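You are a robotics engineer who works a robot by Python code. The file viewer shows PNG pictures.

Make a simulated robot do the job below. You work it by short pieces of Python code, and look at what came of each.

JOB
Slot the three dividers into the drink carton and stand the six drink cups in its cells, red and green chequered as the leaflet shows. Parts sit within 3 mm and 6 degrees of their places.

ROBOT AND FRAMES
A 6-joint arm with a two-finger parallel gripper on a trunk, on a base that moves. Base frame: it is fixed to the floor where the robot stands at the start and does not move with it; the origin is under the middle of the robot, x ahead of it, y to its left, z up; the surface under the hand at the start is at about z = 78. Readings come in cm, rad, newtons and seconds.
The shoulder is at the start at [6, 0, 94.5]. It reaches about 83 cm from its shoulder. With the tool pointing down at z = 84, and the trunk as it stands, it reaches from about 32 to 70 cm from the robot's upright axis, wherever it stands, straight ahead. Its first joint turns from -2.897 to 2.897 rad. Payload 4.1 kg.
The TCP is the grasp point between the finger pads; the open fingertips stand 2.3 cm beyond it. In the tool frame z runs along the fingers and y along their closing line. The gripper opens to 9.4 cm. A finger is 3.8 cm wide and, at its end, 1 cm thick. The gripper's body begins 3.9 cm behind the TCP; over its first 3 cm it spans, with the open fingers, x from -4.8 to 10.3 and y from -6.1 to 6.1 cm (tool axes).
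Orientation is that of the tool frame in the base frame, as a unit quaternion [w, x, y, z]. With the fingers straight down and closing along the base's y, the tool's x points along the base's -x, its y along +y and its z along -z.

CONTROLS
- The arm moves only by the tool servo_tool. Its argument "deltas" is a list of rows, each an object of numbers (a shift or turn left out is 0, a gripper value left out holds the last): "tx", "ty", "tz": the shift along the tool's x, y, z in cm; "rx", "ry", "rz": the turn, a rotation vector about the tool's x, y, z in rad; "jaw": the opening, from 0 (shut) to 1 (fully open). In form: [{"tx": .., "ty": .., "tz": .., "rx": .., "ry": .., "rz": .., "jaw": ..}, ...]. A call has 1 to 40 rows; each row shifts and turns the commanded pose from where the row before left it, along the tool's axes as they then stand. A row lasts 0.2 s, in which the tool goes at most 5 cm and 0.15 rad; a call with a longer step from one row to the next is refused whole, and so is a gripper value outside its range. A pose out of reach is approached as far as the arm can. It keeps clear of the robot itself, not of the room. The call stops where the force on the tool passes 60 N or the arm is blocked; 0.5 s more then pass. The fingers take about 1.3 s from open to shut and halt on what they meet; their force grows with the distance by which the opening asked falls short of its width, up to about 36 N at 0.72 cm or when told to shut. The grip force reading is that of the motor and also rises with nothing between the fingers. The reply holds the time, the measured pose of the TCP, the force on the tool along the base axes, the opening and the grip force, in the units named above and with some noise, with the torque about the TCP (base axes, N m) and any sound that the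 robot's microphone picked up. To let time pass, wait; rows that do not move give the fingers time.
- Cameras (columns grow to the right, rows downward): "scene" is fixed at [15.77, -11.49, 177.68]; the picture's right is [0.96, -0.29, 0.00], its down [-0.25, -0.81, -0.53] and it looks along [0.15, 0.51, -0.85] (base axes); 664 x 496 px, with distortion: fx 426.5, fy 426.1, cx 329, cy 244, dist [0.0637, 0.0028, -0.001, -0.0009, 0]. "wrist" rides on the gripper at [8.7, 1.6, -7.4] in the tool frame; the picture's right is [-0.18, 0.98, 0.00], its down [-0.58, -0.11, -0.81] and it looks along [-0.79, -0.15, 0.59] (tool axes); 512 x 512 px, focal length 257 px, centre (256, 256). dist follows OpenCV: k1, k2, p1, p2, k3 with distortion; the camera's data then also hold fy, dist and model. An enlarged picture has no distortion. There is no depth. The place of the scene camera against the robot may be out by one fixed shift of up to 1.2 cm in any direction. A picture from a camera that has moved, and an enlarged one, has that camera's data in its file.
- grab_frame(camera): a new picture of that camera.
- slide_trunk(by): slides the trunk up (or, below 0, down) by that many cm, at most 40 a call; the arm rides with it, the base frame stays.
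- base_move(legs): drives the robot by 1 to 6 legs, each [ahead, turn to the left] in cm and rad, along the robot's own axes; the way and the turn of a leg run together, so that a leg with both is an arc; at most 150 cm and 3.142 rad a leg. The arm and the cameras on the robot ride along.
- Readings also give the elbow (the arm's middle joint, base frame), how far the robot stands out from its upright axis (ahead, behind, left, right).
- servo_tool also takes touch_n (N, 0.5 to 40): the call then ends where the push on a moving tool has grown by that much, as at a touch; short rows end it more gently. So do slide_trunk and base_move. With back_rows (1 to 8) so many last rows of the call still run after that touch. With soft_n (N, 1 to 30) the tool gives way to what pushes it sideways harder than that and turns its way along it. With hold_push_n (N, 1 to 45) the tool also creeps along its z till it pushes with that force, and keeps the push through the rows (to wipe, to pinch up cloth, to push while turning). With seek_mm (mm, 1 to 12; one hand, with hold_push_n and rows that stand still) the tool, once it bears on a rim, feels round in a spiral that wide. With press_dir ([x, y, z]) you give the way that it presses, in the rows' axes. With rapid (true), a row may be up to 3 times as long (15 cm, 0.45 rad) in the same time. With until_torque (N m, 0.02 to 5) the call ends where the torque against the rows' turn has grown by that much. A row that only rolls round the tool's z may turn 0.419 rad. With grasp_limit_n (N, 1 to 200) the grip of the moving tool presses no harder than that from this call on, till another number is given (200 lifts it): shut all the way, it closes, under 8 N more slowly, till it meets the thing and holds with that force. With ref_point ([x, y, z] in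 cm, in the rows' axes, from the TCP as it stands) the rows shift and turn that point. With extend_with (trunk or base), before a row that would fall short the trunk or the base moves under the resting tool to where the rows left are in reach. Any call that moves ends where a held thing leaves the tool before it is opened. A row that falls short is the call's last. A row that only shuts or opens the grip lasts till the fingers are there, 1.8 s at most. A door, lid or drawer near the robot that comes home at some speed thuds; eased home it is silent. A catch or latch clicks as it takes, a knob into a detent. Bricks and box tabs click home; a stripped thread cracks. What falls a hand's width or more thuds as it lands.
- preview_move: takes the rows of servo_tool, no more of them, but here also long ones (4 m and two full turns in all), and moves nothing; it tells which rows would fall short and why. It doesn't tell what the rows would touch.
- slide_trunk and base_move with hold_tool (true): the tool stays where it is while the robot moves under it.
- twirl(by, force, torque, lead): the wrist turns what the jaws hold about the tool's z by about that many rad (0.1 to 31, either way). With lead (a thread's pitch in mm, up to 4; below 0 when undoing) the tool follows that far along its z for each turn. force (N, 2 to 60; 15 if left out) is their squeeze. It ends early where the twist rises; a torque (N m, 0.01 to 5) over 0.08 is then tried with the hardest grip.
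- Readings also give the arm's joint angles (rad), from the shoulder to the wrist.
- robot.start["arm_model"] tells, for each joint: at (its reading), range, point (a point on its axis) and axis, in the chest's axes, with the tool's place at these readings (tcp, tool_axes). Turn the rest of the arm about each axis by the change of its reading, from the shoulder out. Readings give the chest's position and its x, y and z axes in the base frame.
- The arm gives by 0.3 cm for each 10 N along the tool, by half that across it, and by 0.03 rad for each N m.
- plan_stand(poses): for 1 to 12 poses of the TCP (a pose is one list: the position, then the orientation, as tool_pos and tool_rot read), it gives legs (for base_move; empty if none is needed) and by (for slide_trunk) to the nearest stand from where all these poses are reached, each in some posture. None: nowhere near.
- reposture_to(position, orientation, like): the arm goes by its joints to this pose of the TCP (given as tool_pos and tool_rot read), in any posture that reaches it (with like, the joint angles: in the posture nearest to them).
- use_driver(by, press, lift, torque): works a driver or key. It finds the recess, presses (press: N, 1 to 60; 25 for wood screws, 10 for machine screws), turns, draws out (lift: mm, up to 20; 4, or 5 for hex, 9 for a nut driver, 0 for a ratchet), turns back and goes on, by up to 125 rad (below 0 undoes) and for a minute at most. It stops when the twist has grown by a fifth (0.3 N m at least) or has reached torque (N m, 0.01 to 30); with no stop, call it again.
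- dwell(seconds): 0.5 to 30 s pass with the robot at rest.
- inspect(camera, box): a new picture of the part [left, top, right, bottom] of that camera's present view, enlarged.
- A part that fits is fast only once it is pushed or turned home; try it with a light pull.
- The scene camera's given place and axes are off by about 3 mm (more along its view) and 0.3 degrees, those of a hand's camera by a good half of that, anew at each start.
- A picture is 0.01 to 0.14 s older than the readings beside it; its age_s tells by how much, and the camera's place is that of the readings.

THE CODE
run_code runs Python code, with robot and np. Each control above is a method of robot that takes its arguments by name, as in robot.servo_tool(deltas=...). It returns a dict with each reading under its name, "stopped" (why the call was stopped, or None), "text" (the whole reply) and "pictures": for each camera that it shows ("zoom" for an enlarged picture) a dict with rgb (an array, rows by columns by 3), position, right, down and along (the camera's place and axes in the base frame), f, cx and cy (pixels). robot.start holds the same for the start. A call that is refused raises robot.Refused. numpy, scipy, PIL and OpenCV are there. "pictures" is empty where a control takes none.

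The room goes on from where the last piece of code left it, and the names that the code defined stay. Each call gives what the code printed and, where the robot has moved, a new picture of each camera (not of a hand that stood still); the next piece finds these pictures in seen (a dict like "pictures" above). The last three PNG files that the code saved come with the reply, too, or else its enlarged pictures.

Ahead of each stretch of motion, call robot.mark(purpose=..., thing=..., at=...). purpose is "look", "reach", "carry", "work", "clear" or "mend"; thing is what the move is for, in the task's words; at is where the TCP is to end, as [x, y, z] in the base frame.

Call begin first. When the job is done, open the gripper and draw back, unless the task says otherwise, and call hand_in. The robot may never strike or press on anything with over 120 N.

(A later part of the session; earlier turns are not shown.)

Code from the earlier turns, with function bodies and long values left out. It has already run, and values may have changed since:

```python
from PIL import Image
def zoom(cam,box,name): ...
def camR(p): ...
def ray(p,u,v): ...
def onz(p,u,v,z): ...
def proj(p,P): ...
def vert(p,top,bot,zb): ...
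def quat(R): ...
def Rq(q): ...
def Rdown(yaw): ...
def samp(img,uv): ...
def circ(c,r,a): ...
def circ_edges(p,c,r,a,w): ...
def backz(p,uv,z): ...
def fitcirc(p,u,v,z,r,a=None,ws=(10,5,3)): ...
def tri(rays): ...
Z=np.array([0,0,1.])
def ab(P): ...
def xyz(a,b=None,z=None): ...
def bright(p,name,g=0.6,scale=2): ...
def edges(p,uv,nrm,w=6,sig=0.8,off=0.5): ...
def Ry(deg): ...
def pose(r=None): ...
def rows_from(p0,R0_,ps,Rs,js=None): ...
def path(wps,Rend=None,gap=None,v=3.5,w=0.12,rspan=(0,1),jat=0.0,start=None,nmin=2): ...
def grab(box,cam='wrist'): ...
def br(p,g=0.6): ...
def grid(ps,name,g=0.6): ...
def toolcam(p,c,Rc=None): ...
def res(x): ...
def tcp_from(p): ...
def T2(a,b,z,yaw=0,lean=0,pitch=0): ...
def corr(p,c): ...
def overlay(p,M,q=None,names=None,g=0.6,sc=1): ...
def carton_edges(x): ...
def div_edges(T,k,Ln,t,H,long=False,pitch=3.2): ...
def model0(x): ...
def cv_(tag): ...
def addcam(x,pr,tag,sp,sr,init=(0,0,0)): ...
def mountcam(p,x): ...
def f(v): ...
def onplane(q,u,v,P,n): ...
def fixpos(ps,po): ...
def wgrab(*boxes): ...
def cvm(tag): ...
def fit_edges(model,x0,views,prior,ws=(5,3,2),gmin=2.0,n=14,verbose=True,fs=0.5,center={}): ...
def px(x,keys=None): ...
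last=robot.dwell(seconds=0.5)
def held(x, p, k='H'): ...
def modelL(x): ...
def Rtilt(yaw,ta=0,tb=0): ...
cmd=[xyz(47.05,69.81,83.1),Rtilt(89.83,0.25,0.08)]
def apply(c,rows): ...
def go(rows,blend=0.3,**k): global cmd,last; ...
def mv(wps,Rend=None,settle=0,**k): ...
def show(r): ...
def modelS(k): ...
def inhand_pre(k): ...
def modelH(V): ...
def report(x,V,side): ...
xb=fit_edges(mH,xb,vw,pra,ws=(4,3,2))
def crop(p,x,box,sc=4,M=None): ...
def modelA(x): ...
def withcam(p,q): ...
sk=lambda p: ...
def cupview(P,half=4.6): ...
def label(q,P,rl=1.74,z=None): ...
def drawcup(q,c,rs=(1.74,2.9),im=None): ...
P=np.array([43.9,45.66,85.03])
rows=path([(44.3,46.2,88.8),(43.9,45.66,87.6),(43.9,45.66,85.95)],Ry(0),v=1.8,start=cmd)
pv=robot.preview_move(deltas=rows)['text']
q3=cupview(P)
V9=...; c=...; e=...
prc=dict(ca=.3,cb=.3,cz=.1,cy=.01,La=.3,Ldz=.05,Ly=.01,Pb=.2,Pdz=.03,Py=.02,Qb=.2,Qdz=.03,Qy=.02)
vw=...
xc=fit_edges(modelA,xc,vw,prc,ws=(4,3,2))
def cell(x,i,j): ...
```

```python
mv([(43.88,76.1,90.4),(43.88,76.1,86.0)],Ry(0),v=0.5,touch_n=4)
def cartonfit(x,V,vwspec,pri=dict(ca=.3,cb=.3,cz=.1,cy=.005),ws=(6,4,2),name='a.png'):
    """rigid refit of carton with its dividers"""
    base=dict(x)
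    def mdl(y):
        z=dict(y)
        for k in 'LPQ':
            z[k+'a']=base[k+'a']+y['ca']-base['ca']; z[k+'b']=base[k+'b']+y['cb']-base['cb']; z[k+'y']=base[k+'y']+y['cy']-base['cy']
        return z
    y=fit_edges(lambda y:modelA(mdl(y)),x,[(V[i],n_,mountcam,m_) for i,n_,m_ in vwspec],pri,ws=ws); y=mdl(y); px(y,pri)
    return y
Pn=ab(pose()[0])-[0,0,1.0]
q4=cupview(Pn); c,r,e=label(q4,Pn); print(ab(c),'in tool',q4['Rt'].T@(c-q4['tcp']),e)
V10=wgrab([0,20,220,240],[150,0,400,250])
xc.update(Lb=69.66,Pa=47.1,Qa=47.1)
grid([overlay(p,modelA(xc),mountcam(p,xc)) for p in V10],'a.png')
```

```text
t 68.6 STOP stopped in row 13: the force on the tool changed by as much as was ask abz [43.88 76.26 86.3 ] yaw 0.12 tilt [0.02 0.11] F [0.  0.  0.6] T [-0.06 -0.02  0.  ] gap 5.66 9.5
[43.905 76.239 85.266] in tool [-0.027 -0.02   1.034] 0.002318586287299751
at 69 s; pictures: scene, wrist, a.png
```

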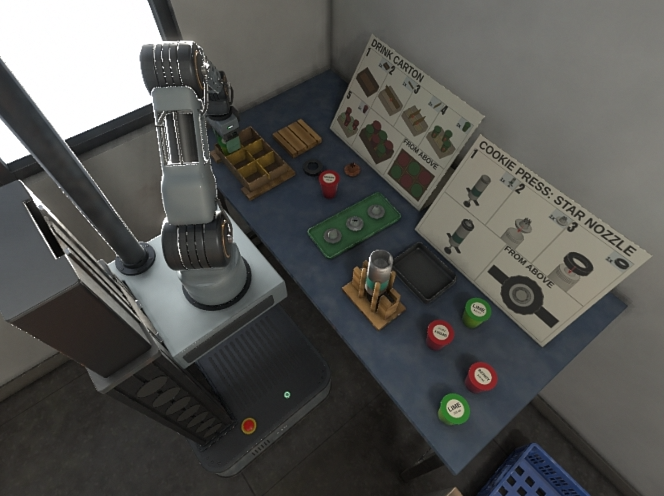

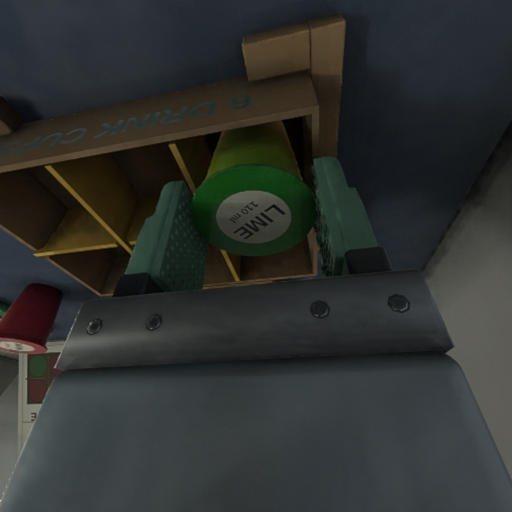

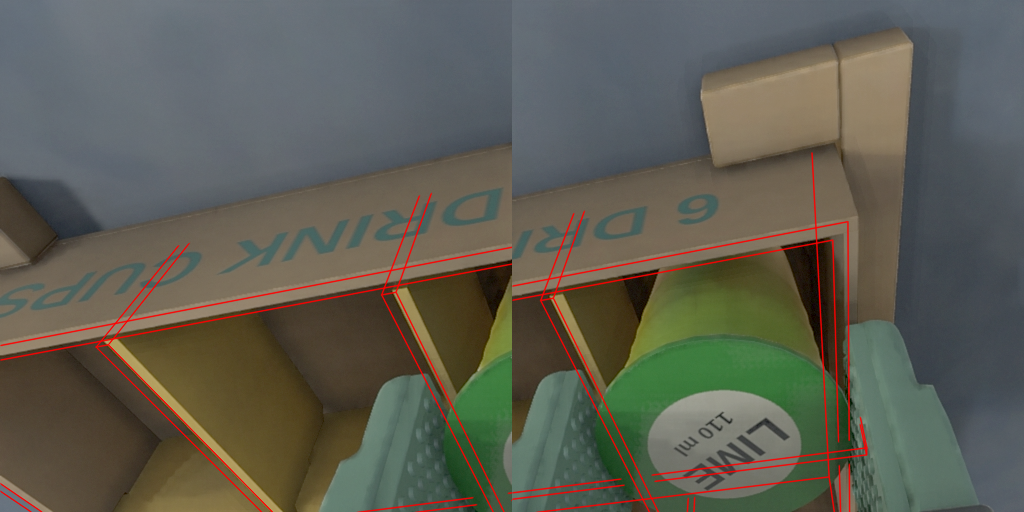

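```python
def shiftx(x,da=0,db=0,dz=0):
    y=dict(x)
    for k in 'cLPQ': y[k+'a']+=da; y[k+'b']+=db
    y['cz']+=dz; return y
xd=cartonfit(shiftx(xc,-0.05,0.22,-0.05),V10,[(0,['cNo','cNi','Qn0','Qf0'],None),(1,['cNo','cNi','cLon','cLin','Pn0','Pf0'],lambda p,uv:uv[:,1]<320)])
print('cup-cell',ab(c)-cell(xd,-1,1))
grid([overlay(p,modelA(xd),mountcam(p,xd)) for p in V10],'a.png')
```

```text
n 150 med 0.19
{'ca': 47.034, 'cb': 69.817, 'cz': 82.821, 'cy': 0.0026}
cup-cell [0.089 0.031 2.445]
at 69 s; pictures: a.png
```

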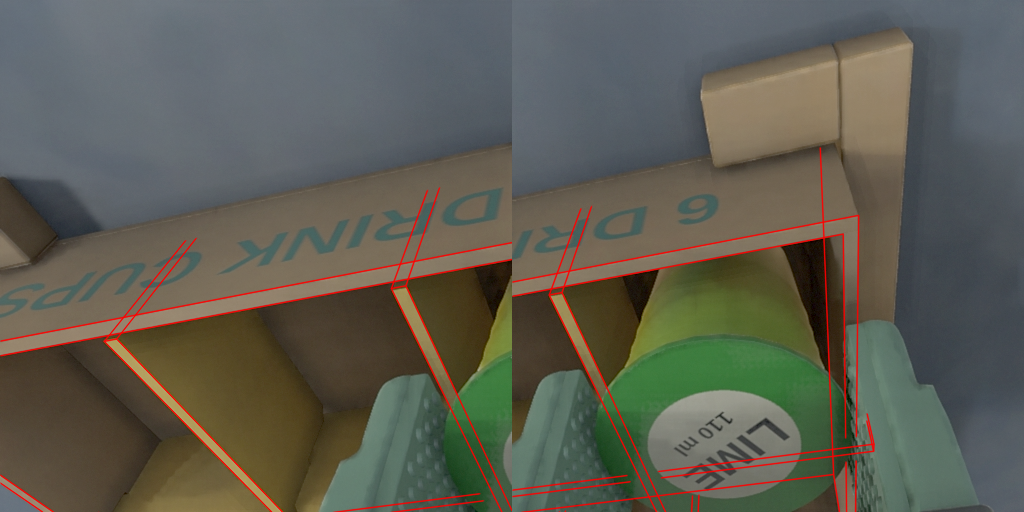

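```python
_go=go
def go(rows,blend=0.12,**k): return _go(rows,blend=blend,**k)
cmd[0]=xyz(43.87,76.12,86.3)
robot.mark(purpose='clear',thing='green cup',at=list(xyz(43.88,76.12,89)))
go([{'jaw':8.0/9.4}])
robot.mark(purpose='reach',thing='second green cup',at=list(xyz(61.7,-5.75,85.95)))
rows=path([(43.9,76.0,88.6),(49,67,92.5),(58,42,96),(60.5,12,96),(61.6,-3.5,91.8),(61.7,-5.75,89.2)],Ry(0),v=4.4,start=cmd)
print(len(rows)); pv=robot.preview_move(deltas=rows)['text']; print(pv)
def lookcup(P,name='a.png',half=5.5):
    q=cupview(P,half); c,r,e=label(q,P); print('cup',ab(c).round(2),'in tool',(q['Rt'].T@(c-q['tcp'])).round(2),'err %.3f'%e)
    if name: Image.fromarray(drawcup(q,c)).save(name)
    return c,q
if 'every row' in pv:
    go(rows+[{'tx':0.}]*2)
    c,q=lookcup((61.7,-5.75,85.0))
```

```text
t 69.6  abz [43.87 76.27 86.28] yaw 0.12 tilt [0.02 0.11] F [-0.2 -0.2 -0.4] T [ 0.02 -0.02  0.  ] gap 7.95 0.0
   ['mean force: [-0.11, 0.12, 0.33]']
24
every row is in reach
t 74.9  abz [61.48 -5.81 89.1 ] yaw 0.12 tilt [0.02 0.11] F [0.  0.1 1.5] T [-0.01 -0.01  0.  ] gap 7.95 0.1
   ['mean force: [0.15, -0.32, -0.11]']
cup [61.65 -5.8  84.95] in tool [-0.16  0.01  4.15] err 0.001
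at 75 s; pictures: scene, wrist, a.png
```

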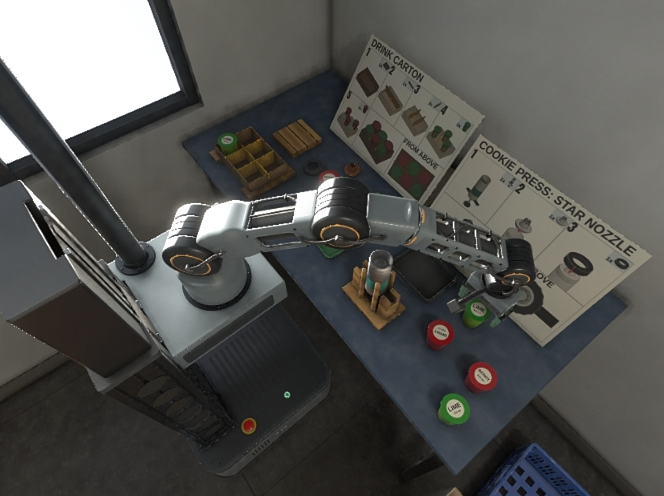

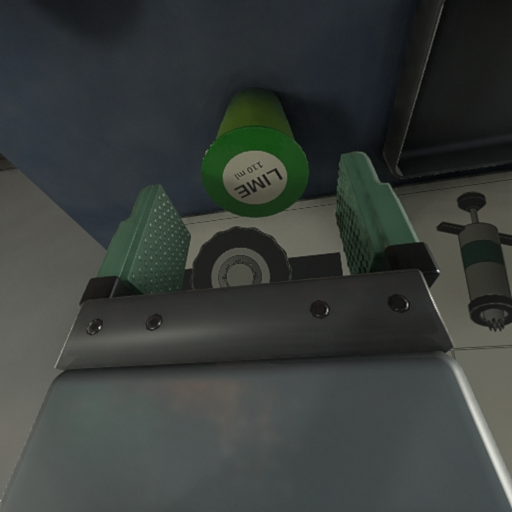

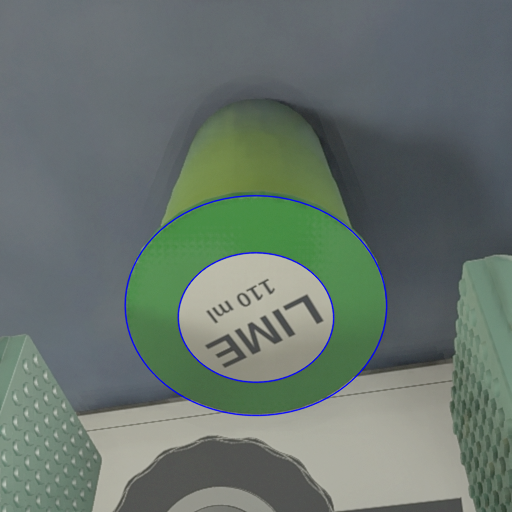

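```python
def descend_to(c,want=(0,0,1.0),v=1.6):
    p,R=pose(); d=(c-R@np.array(want))-p; t=ab(cmd[0]+d); s=ab(cmd[0])
    mv([(t[0],t[1],s[2]+0.55*(t[2]-s[2])),t],None,v=v,settle=1)
def grip(c,want=(0,0,1.0),lim=12):
    c2,q=lookcup(ab(c),name=None,half=4.6); ih=q['Rt'].T@(c2-q['tcp'])
    assert np.abs(ih-want).max()<0.35,'cup not where expected'
    go([{'jaw':0.0}],grasp_limit_n=lim); assert 5.4<last['finger_gap']<6.0
    c2,q=lookcup(ab(c),name=None,half=4.6); return q['Rt'].T@(c2-q['tcp'])
descend_to(c); ih=grip(c)
robot.mark(purpose='carry',thing='second green cup',at=list(xyz(50.3,69.77,86.3)))
s=ab(cmd[0])
rows=path([(s[0]-0.1,s[1]+0.2,88.5),(60.8,1,94.5),(60,14,96),(58,42,95.8),(51.5,65.5,94),(50.3,69.77,91.2)],Ry(0),v=4.0,start=cmd)
pv=robot.preview_move(deltas=rows)['text']; print(len(rows),pv); assert 'every row' in pv
go(rows+[{'tx':0.}]*2)
c,q=lookcup(ab(pose()[0]+pose()[1]@ih),name=None,half=4.6)
V11=wgrab([20,0,240,220],[280,0,500,220])
xm=shiftx(xd,47.1-xd['ca'],69.76-xd['cb'],82.82-xd['cz'])
grid([overlay(p,modelA(xm),mountcam(p,xm)) for p in V11],'a.png')
```

```text
t 76.0  abz [61.85 -5.88 85.92] yaw 0.12 tilt [0.02 0.11] F [ 0.2 -0.2 -1.1] T [ 0.02 -0.01  0.01] gap 7.95 0.0
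cup [61.74 -5.87 84.86] in tool [0.12 0.01 1.06] err 0.002
t 78.2  abz [61.9  -5.86 85.9 ] yaw 0.12 tilt [0. 0.] F [-0.2 -0.  -0.9] T [-0.05  0.02  0.  ] gap 5.73 9.9
   ['mean force: [0.01, 0.21, 0.08]']
cup [61.74 -5.88 84.87] in tool [ 0.16 -0.02  1.03] err 0.002
24 every row is in reach
t 83.5  abz [50.24 69.97 91.19] yaw 0.12 tilt [0. 0.] F [ 0.4  0.  -1.6] T [-0.03 -0.03  0.02] gap 5.75 9.3
   ['mean force: [-0.32, -0.15, -1.58]']
cup [50.08 69.95 90.17] in tool [ 0.16 -0.01  1.02] err 0.002
at 84 s; pictures: scene, wrist, a.png
```

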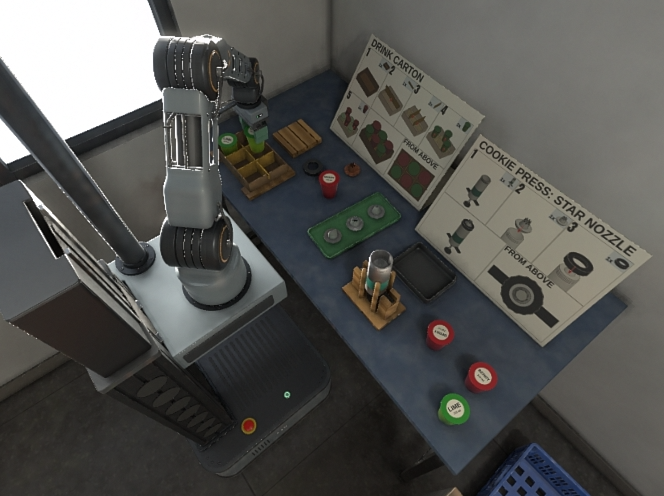

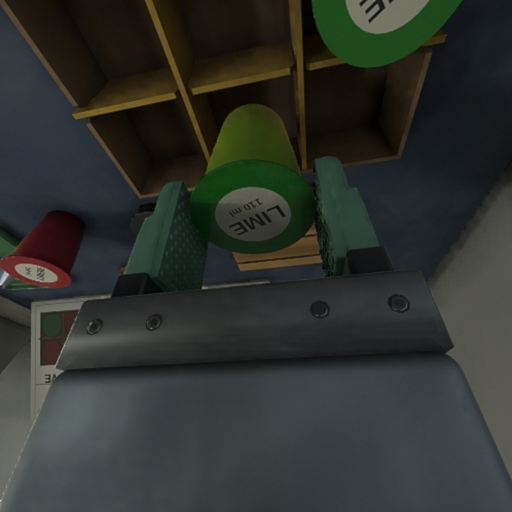

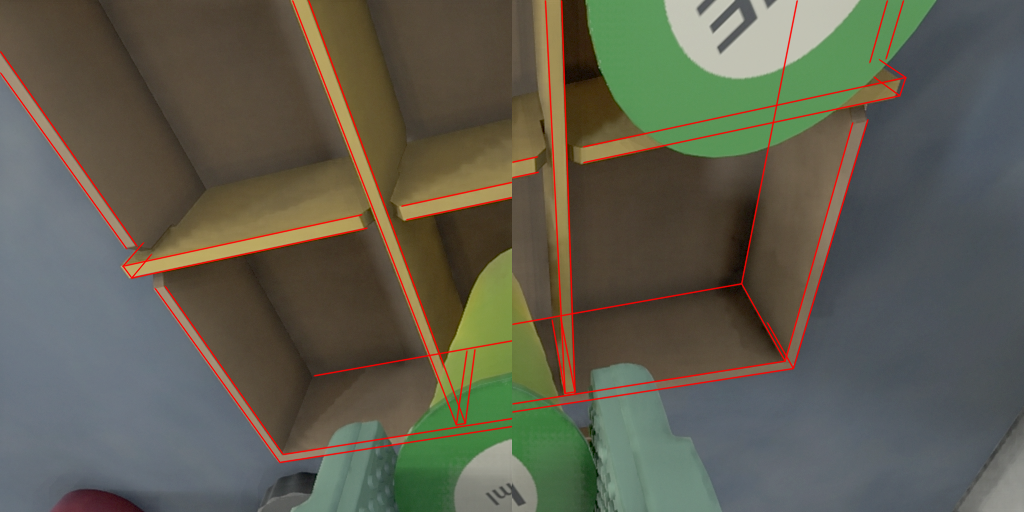

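```python
xe=cartonfit(shiftx(xm,0,0.03,0),V11,[(0,['cRon','cRin','cRof','cRif','Qn0','Qf0','Ln0','Lf0'],lambda p,uv:uv[:,0]<420),(1,['cLof','cLif','cFo','cFi','Pn0','Pf0'],lambda p,uv:(uv[:,0]>150)|(uv[:,1]<300))],ws=(5,3,2))
def lower(c,x,i,j,bias=(0,0),zend=None):
    d=cell(x,i,j)[:2]+bias-ab(c)[:2]; print('correction',d.round(2)); assert np.abs(d).max()<0.8
    s=ab(cmd[0]); dz=(x['cz']+2.45)-ab(c)[2]-0.3
    mv([(s[0]+d[0],s[1]+d[1],s[2]-0.9),(s[0]+d[0],s[1]+d[1],s[2]+dz)],None,v=0.5,touch_n=4)
lower(c,xe,1,0)
c,q=lookcup(ab(pose()[0]+pose()[1]@ih),name=None,half=4.6)
V12=wgrab([0,40,240,280],[270,60,500,290])
grid([overlay(p,modelA(xm),mountcam(p,xm)) for p in V12],'a.png')
```

```text
n 410 med 0.14
{'ca': 47.091, 'cb': 69.736, 'cz': 82.85, 'cy': 0.0015}
correction [ 0.21 -0.21]
t 86.8 STOP stopped in row 13: the force on the tool changed by as much as was ask abz [50.64 69.6  86.24] yaw 0.12 tilt [0. 0.] F [-0.3 -0.7 -0.2] T [-0.01 -0.02  0.01] gap 5.75 10.0
cup [50.49 69.58 85.21] in tool [ 0.15 -0.02  1.03] err 0.001
at 87 s; pictures: scene, wrist, a.png
```

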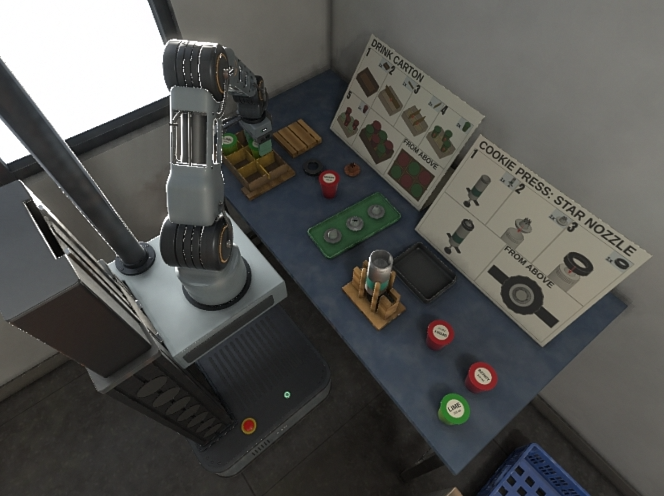

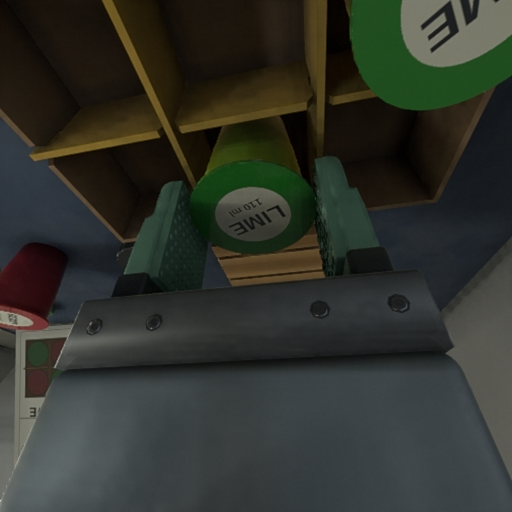

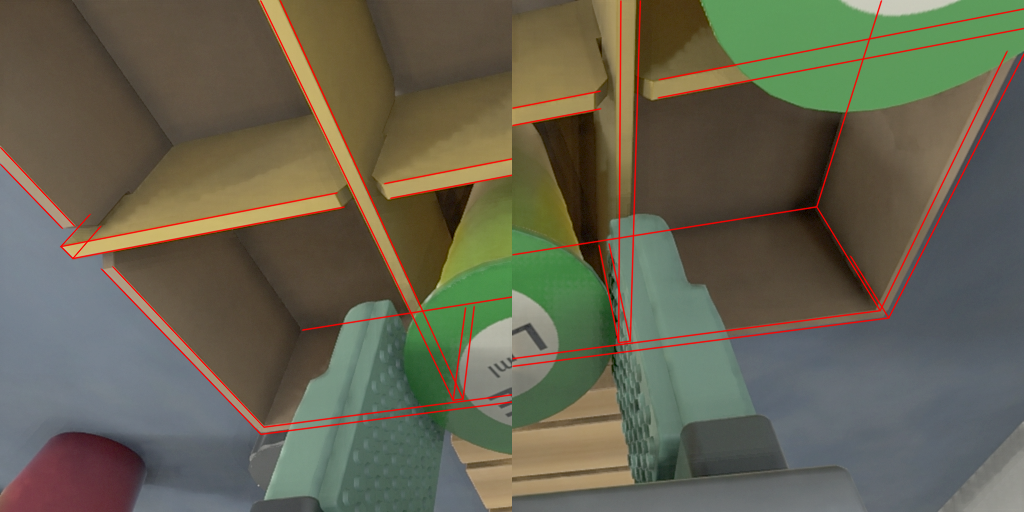

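```python
xf=cartonfit(shiftx(xm,0.03,0,-0.08),V12,[(0,['cRon','cRin','cRof','cRif','Qn0','Qf0','Ln0','Lf0'],lambda p,uv:uv[:,0]<390),(1,['cLof','cLif','cFo','cFi','Pn0','Pf0'],lambda p,uv:(uv[:,0]>230)|(uv[:,1]<200))],ws=(5,3,2))
print('cup-cell',ab(c)-cell(xf,1,0),ab(cmd[0]))
grid([overlay(p,modelA(xf),mountcam(p,xf)) for p in V12],'a.png')
```

```text
n 340 med 0.16
{'ca': 47.134, 'cb': 69.704, 'cz': 82.744, 'cy': 0.003}
cup-cell [ 0.159 -0.132  2.463] [50.502 69.583 86.24 ]
at 87 s; pictures: a.png
```

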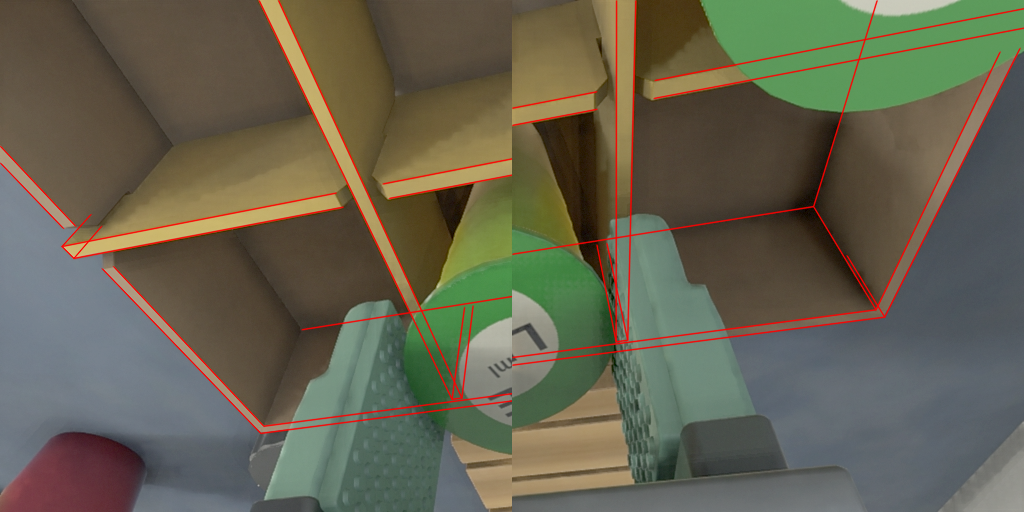

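```python
s=ab(cmd[0]); d=np.array([-0.14,0.12])
ps=[xyz(s[0]+d[0]*f,s[1]+d[1]*f,s[2]+h) for f,h in ((0.2,0.25),(1,0.25),(1,0.05),(1,-0.1))]
go(rows_from(cmd[0],cmd[1],ps,[cmd[1]]*4),touch_n=4)
c,q=lookcup(ab(pose()[0]+pose()[1]@ih),name=None,half=4.6)
V12=wgrab([0,40,240,280],[270,60,500,290])
spec12=[(0,['cRon','cRin','cRof','cRif','Qn0','Qf0','Ln0','Lf0'],lambda p,uv:uv[:,0]<390),(1,['cLof','cLif','cFo','cFi','Pn0','Pf0'],lambda p,uv:(uv[:,0]>230)|(uv[:,1]<200))]
xf=cartonfit(xf,V12,spec12,ws=(6,3,2))
print('cup-cell',ab(c)-cell(xf,1,0),ab(cmd[0]))
grid([overlay(p,modelA(xf),mountcam(p,xf)) for p in V12],'a.png')
```

```text
t 88.0  abz [50.38 69.79 86.2 ] yaw 0.12 tilt [0. 0.] F [-0.2 -0.6  0.3] T [ 0.02  0.02 -0.01] gap 5.75 9.7
cup [50.23 69.78 85.18] in tool [ 0.16 -0.01  1.02] err 0.002
1cFo:5/-1.0 1cFi:4/-0.9
n 344 med 0.14
{'ca': 47.037, 'cb': 69.738, 'cz': 82.703, 'cy': 0.0016}
cup-cell [-0.011  0.034  2.477] [50.364 69.713 86.147]
at 88 s; pictures: scene, wrist, a.png
```

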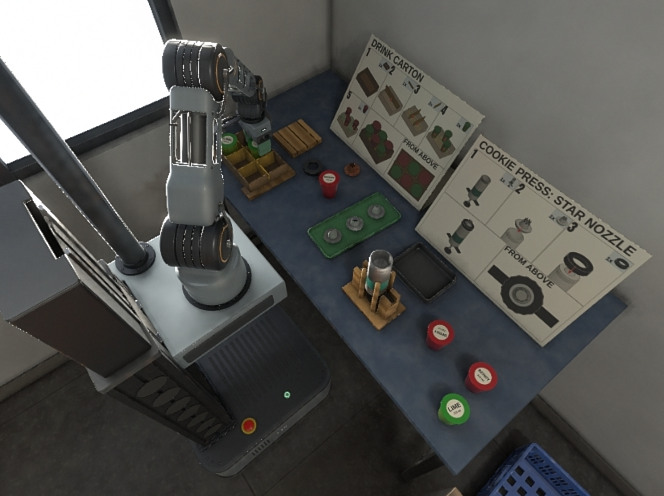

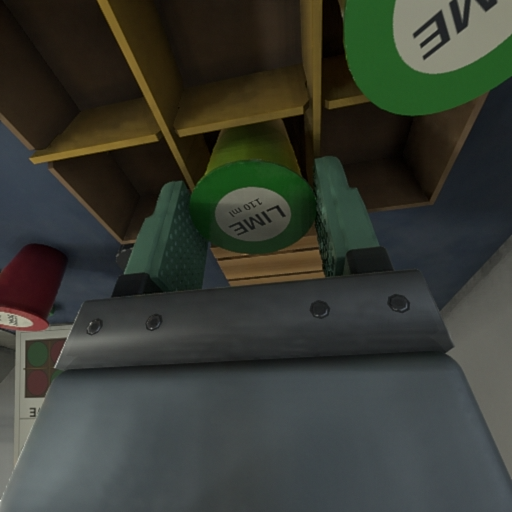

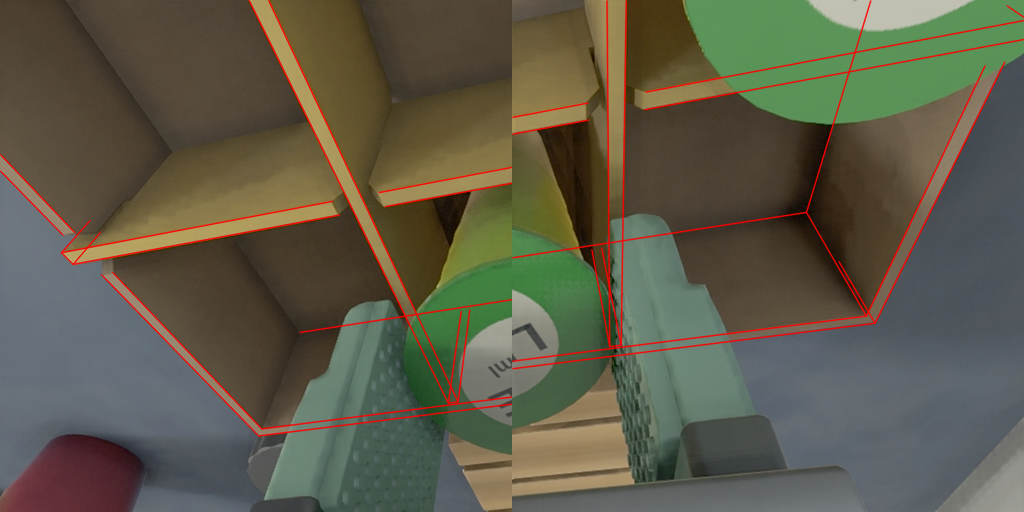

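```python
robot.mark(purpose='clear',thing='second green cup',at=list(xyz(50.36,69.7,89)))
go([{'jaw':8.0/9.4}])
def fly(wps,Rend=None,settle=2,**k):
    rows=path(wps,Rend,start=cmd,**k); pv=robot.preview_move(deltas=rows)['text']; print(len(rows),pv); assert 'every row' in pv
    go(rows+[{'tx':0.}]*settle); assert not last['stopped']
s=ab(cmd[0])
robot.mark(purpose='reach',thing='third green cup',at=list(xyz(41.5,-17.5,85.95)))
fly([(s[0],s[1]-0.1,88.6),(52.5,61,92.5),(57.5,40,96),(58.5,12,96.5),(53,-3,95),(43,-15.8,91.3),(41.5,-17.5,89.2)],Ry(0),v=4.4)
c,q=lookcup((41.5,-17.5,85.0))
```

```text
t 89.0  abz [50.49 69.81 86.14] yaw 0.12 tilt [0. 0.] F [ 0.6 -0.4  0.6] T [-0.02  0.02  0.  ] gap 8.04 0.1
   ['mean force: [-0.07, -0.24, 0.64]']
25 every row is in reach
t 94.5  abz [ 41.45 -17.46  89.07] yaw 0.12 tilt [0. 0.] F [0.2 0.7 0.3] T [ 0.02 -0.03 -0.01] gap 8.04 0.1
   ['mean force: [0.2, 0.1, 0.28]']
cup [ 41.6  -17.37  84.98] in tool [-0.15  0.09  4.09] err 0.002
at 95 s; pictures: scene, wrist, a.png
```

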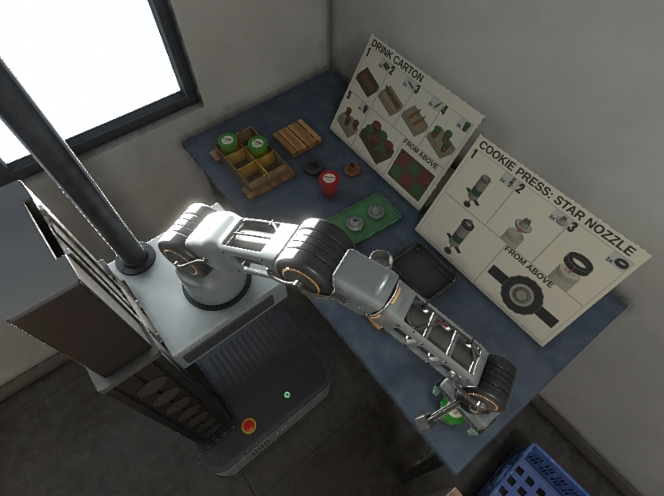

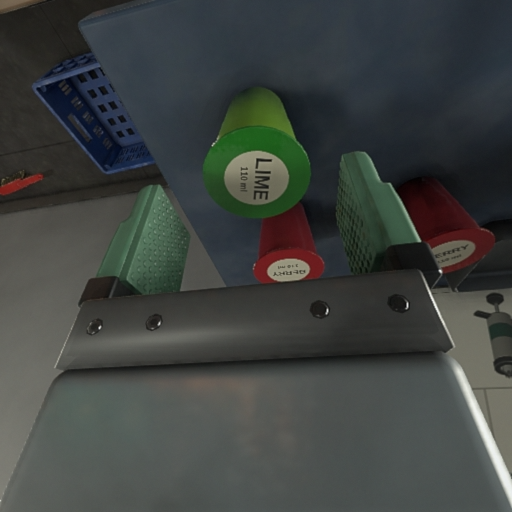

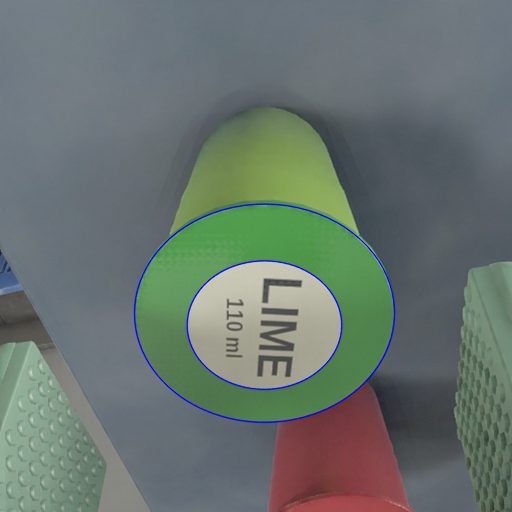

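```python
cr2,_=lookcup((50.85,-16.5,85.0),name=None,half=3.5)
descend_to(c); ih=grip(c)
robot.mark(purpose='carry',thing='third green cup',at=list(xyz(43.9,63.35,86.3)))
s=ab(cmd[0]); tg=np.array([43.88+ih[0],63.3,91.2])
fly([(s[0],s[1]+0.1,89.5),(44,-14,95.3),(54,-2,96.5),(58.5,12,96.5),(55.5,40,96),(45.5,60.5,93.8),tg],Ry(0),v=4.0)
c,q=lookcup(ab(pose()[0]+pose()[1]@ih),name=None,half=4.6)
V13=wgrab([110,20,330,240],[290,0,512,222])
grid([overlay(p,modelA(xm),mountcam(p,xm)) for p in V13],'a.png')
```

```text
cup [ 51.02 -16.4   84.93] in tool [-9.58  1.02  4.14] err 0.006
t 95.6  abz [ 41.41 -17.37  85.99] yaw 0.12 tilt [0.02 0.11] F [-0.7  0.4  0.6] T [ 0.04 -0.01 -0.01] gap 8.04 0.0
cup [ 41.41 -17.37  84.85] in tool [-0.01 -0.    1.14] err 0.001
t 97.8  abz [ 41.51 -17.32  86.11] yaw 0.12 tilt [0.02 0.11] F [ 0.3  0.2 -0.1] T [ 0.01 -0.   -0.01] gap 5.7 9.6
   ['mean force: [-0.01, -0.21, 0.29]']
cup [ 41.53 -17.34  84.91] in tool [-0.02 -0.02  1.2 ] err 0.002
27 every row is in reach
t 103.7  abz [43.99 63.45 91.2 ] yaw 0.01 tilt [0. 0.] F [ 0.  -0.2 -1.6] T [-0.01 -0.03  0.  ] gap 5.7 9.9
   ['mean force: [0.22, 0.32, -1.15]']
cup [44.03 63.43 89.99] in tool [-0.05 -0.02  1.21] err 0.003
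at 104 s; pictures: scene, wrist, a.png
```

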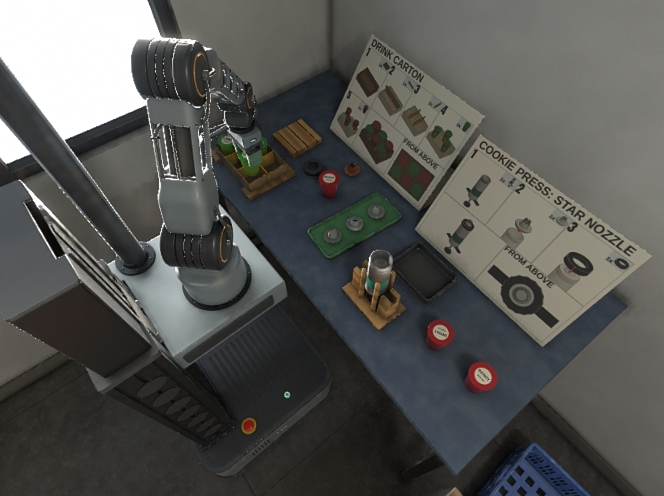

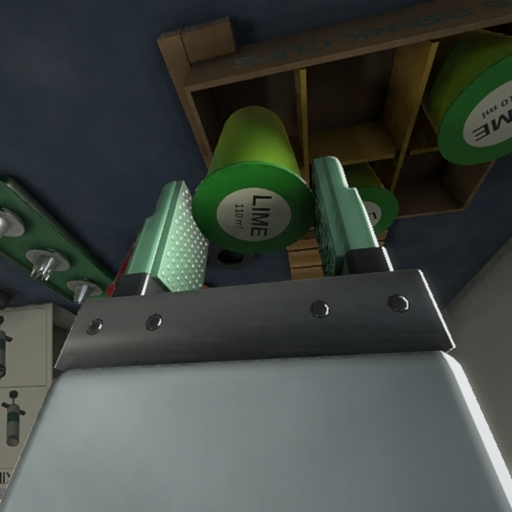

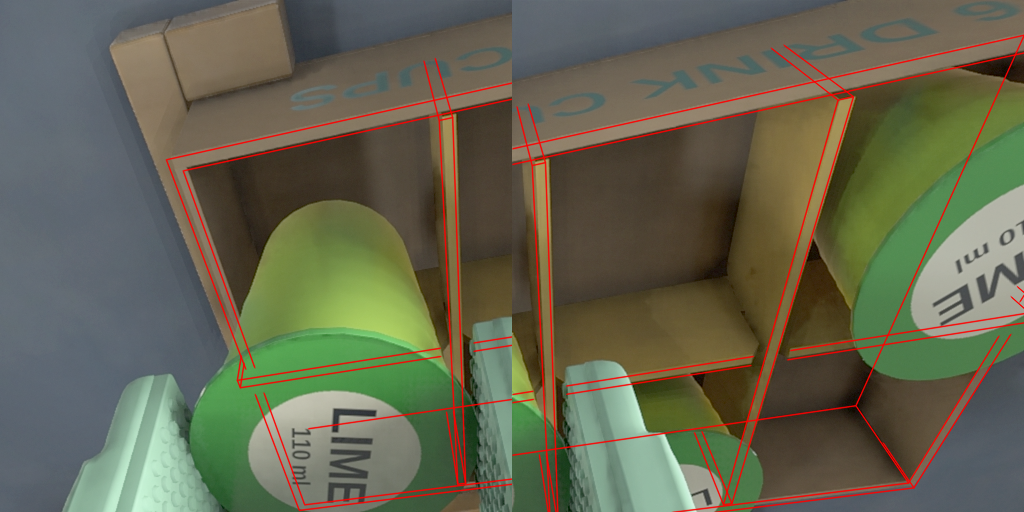

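```python
spec13=[(0,['cNo','cNi','cRon','cRin','Qn0','Qf0'],lambda p,uv:uv[:,1]<320),(1,['cNo','cNi','Pn0','Pf0','Qn0','Qf0','cFo','cFi','cLof','cLif'],lambda p,uv:(uv[:,1]<340)|((uv[:,0]>260)&(uv[:,1]>370)))]
xg=cartonfit(shiftx(xm,0,0.03,-0.08),V13,spec13,ws=(5,3,2))
def lower(c,x,i,j,ih,wv=0.5):
    dv=cell(x,i,j)[:2]-ab(c)[:2]
    dc=cell(shiftx(xm,-0.05,-0.05),i,j)[:2]-ab(cmd[0]+cmd[1]@ih)[:2]
    d=wv*dv+(1-wv)*dc; print('visual',dv.round(2),'commanded',dc.round(2)); assert np.abs(d).max()<0.8
    s=ab(cmd[0]); dz=(x['cz']+2.45)-ab(c)[2]-0.3
    mv([(s[0]+d[0],s[1]+d[1],s[2]-0.9),(s[0]+d[0],s[1]+d[1],s[2]+dz)],None,v=0.5,touch_n=4)
lower(c,xg,-1,-1,ih)
c,q=lookcup(ab(pose()[0]+pose()[1]@ih),name=None,half=4.6)
V14=wgrab([90,60,310,280],[280,40,512,272])
grid([overlay(p,modelA(xm),mountcam(p,xm)) for p in V14],'a.png')
```

```text
n 335 med 0.16
{'ca': 47.088, 'cb': 69.836, 'cz': 82.722, 'cy': 0.0014}
visual [-0.14  0.  ] commanded [-0.03 -0.  ]
t 106.9 STOP stopped in row 13: the force on the tool changed by as much as was ask abz [43.9  63.37 86.43] yaw 0.01 tilt [0. 0.] F [-0.3  0.7  0.8] T [0.05 0.01 0.03] gap 5.7 9.2
cup [43.92 63.36 85.24] in tool [-0.03 -0.01  1.19] err 0.001
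at 107 s; pictures: scene, wrist, a.png
```

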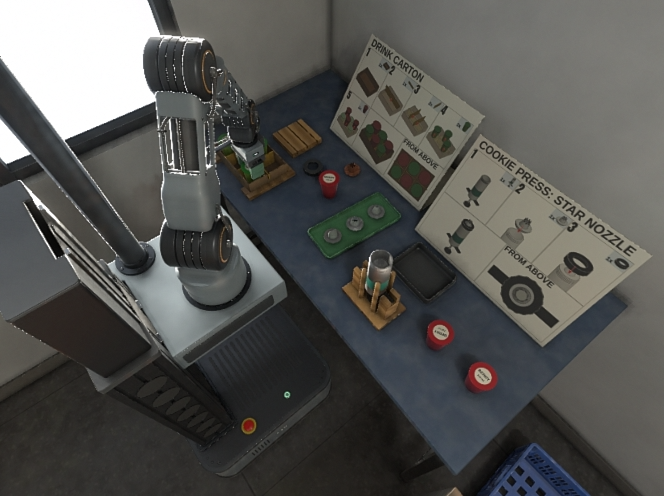

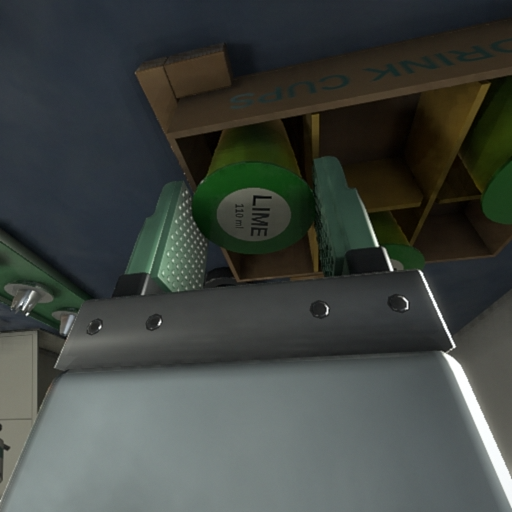

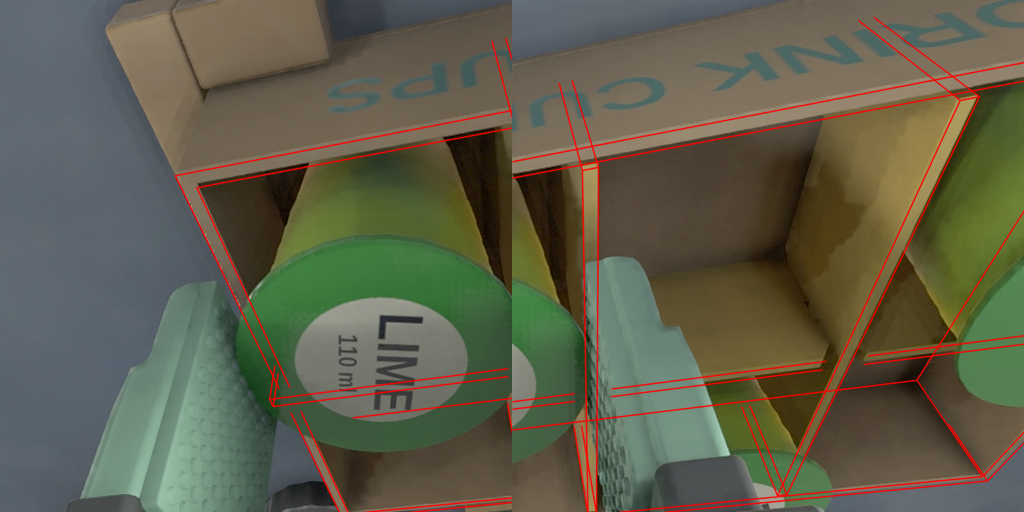

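```python
xh2=cartonfit(xm,V14,[(0,['cNo','cNi','cRon','cRin'],lambda p,uv:uv[:,1]<280),(1,['cNo','cNi','Pn0','Pf0','Qn0','Qf0','cFo','cFi'],lambda p,uv:(uv[:,1]<250)|((uv[:,0]>300)&(uv[:,1]<430))|(uv[:,0]>330))],ws=(5,3,2))
print('cup-cell',ab(c)-cell(xh2,-1,-1))
al=np.radians(35)
def Rlean(yaw,al): 
    R=Ry(yaw); h=R[:,0]; return np.c_[h*np.cos(al)+Z*np.sin(al),R[:,1],-Z*np.cos(al)+h*np.sin(al)]
RL=Rlean(45,al); print(np.linalg.det(RL))
hh=1.2; u=(hh/np.tan(al)-hh*np.tan(al))/2
wantL=np.array([-1.9+u*np.cos(al)+hh*np.sin(al),0,2.3+u*np.sin(al)-hh*np.cos(al)]); print(wantL)
# clearance of finger boxes to neighbouring lids
def clearance(R,want,gap,nbrs):
    g=np.array(np.meshgrid(np.linspace(-1.9,1.9,39),np.linspace(0,1.0,6),np.linspace(-3.9,2.3,63))).reshape(3,-1).T
    g=np.vstack([g,g[g[:,2]<0.1]+[0,0.35,0]])
    pts=np.vstack([g*[1,s,1]+[0,s*gap/2,0] for s in (1,-1)])
    body=np.array([[x,y,-3.9] for x in np.linspace(-4.8,10.3,30) for y in np.linspace(-6.1,6.1,25)])
    W_=ab((pts-want)@R.T); out=[]
    for n_ in nbrs:
        dr=np.hypot(*(W_[:,:2]-n_).T)-2.9; out.append(np.hypot(np.clip(dr,0,None),np.clip(W_[:,2],0,None)).min())
    return np.round(out,2),'body above lids',ab((body-want)@R.T)[:,2].min().round(2)
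for g in (5.8,6.8): 
    print('front middle',clearance(RL,wantL,g,[(0,6.4),(0,-6.4),(6.4,0)]))
    print('back left',clearance(Ry(45),np.array([0.9,0,1.1]),g,[(0,-6.4),(-6.4,0)]),'back right',clearance(Ry(-45),np.array([0.9,0,1.1]),g,[(0,6.4),(-6.4,0)]))
sR=grab([290,150,370,210],'scene'); a=label(sk(sR),(59,46.4,85.0),z=85.0); print(ab(a[0]))
```

```text
0cRon:17/-1.5
n 185 med 0.19
{'ca': 47.059, 'cb': 69.764, 'cz': 82.749, 'cy': 0.0023}
cup-cell [ 0.05  -0.001  2.489]
1.0
[-0.854  0.     1.568]
front middle (array([0.34, 0.24, 0.34]), 'body above lids', np.float64(2.22))
back left (array([0.68, 0.68]), 'body above lids', np.float64(5.0)) back right (array([0.68, 0.68]), 'body above lids', np.float64(5.0))
front middle (array([0.29, 0.2 , 0.29]), 'body above lids', np.float64(2.22))
back left (array([0.63, 0.63]), 'body above lids', np.float64(5.0)) back right (array([0.63, 0.63]), 'body above lids', np.float64(5.0))
[58.921 46.473 85.   ]
at 107 s; pictures: 213_zoom.png
```

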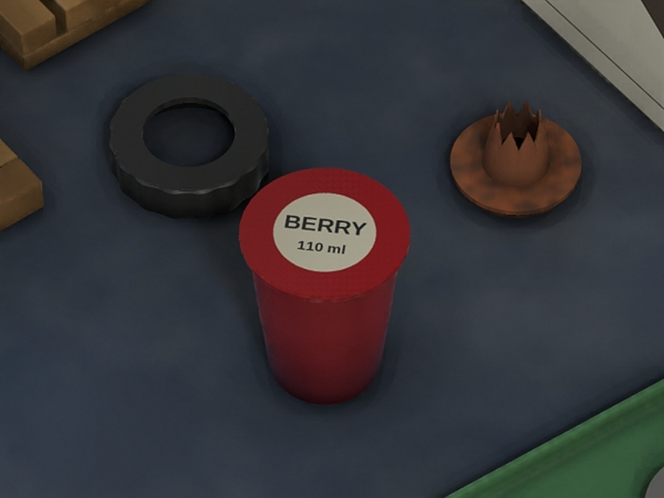

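```python
hh=1.17; u=(hh/np.tan(al)-hh*np.tan(al))/2+0.04
wantL=np.array([-1.9+u*np.cos(al)+hh*np.sin(al),0,2.3+u*np.sin(al)-hh*np.cos(al)]); print(wantL,clearance(RL,wantL,6.6,[(0,6.4),(0,-6.4),(6.4,0)]))
robot.mark(purpose='clear',thing='third green cup',at=list(xyz(43.88,63.33,89)))
go([{'jaw':8.0/9.4}])
s=ab(cmd[0]); P=np.array([58.95,46.47,84.95]); tg=ab(xyz(P)-RL@wantL); print(tg)
robot.mark(purpose='reach',thing='red cup',at=list(xyz(tg)))
fly([(s[0],s[1],88.8),(46.5,60.5,90.8),(56.8,49,91.3),tg+[0,0,3.2]],RL,v=2.8,w=0.13,rspan=(0.12,0.9))
c,q=lookcup(P)
```

```text
[-0.847  0.     1.609] (array([0.29, 0.25, 0.29]), 'body above lids', np.float64(2.25))
t 107.9  abz [43.99 63.28 86.46] yaw 0.01 tilt [0. 0.] F [-0.5  0.3 -0.1] T [ 0.01  0.02 -0.01] gap 7.98 0.2
   ['mean force: [-0.07, 0.15, 0.09]']
[59.112 46.632 86.754]
13 every row is in reach
t 111.0  abz [59.16 46.58 90.01] yaw 40.57 tilt [-23.27 -23.21] F [ 0.   0.9 -0.3] T [0.03 0.01 0.  ] gap 7.98 0.0
   ['mean force: [0.16, 0.07, -0.38]']
cup [58.87 46.45 84.92] in tool [-2.69  0.12  4.33] err 0.002
at 111 s; pictures: scene, wrist, a.png
```

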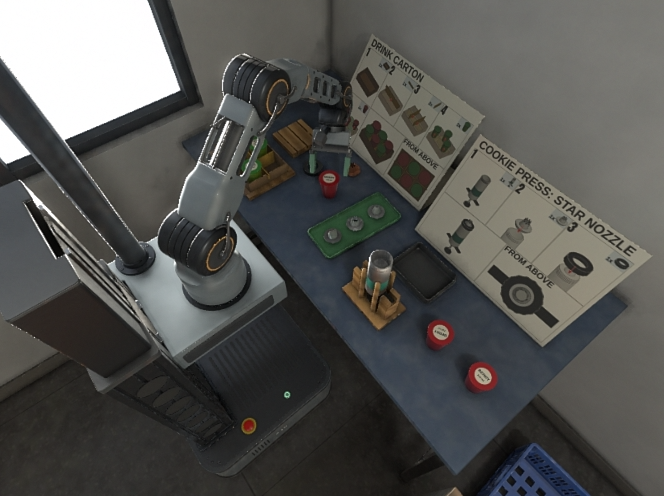

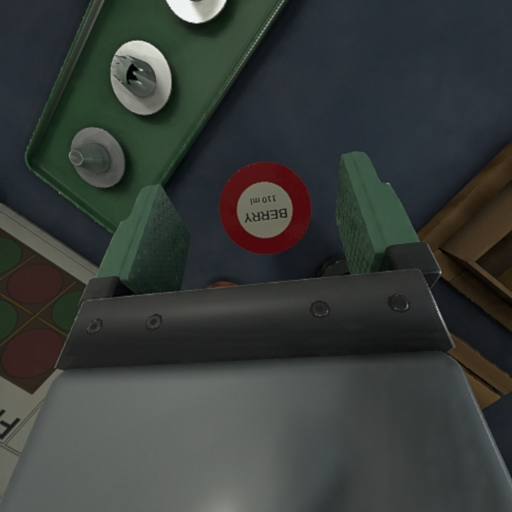

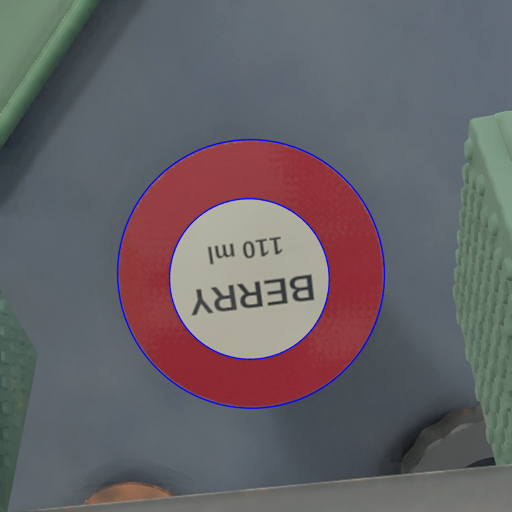

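```python
descend_to(c,wantL)
c2,q=lookcup(ab(c),half=4.6); ih=q['Rt'].T@(c2-q['tcp']); print('world error',ab(q['Rt']@(ih-wantL)))
if np.abs(ih-wantL).max()<0.16:
    ih=grip(c,wantL,lim=14); print(ih, clearance(RL,ih*[1,0,1],6.6,[(0,6.4),(0,-6.4),(6.4,0)]))
sR=grab([290,130,380,210],'scene'); bright(sR,'b.png')
```

```text
t 112.5  abz [59.03 46.7  86.79] yaw 40.57 tilt [-23.27 -23.21] F [-0.4 -0.2  0.2] T [-0.02  0.01  0.03] gap 7.98 0.0
cup [58.86 46.46 85.03] in tool [-0.78 -0.04  1.61] err 0.002
world error [-0.007 -0.07   0.043]
cup [58.86 46.46 85.03] in tool [-0.78 -0.04  1.6 ] err 0.002
t 114.3  abz [59.   46.69 86.8 ] yaw 40.57 tilt [-23.27 -23.21] F [ 0.3 -0.8  0.2] T [0.02 0.02 0.03] gap 5.73 13.0
   ['mean force: [-0.1, 0.04, 0.05]']
cup [58.82 46.49 85.03] in tool [-0.8  -0.01  1.6 ] err 0.002
[-0.798 -0.012  1.601] (array([0.24, 0.24, 0.24]), 'body above lids', np.float64(2.21))
at 114 s; pictures: scene, wrist, a.png, b.png
```

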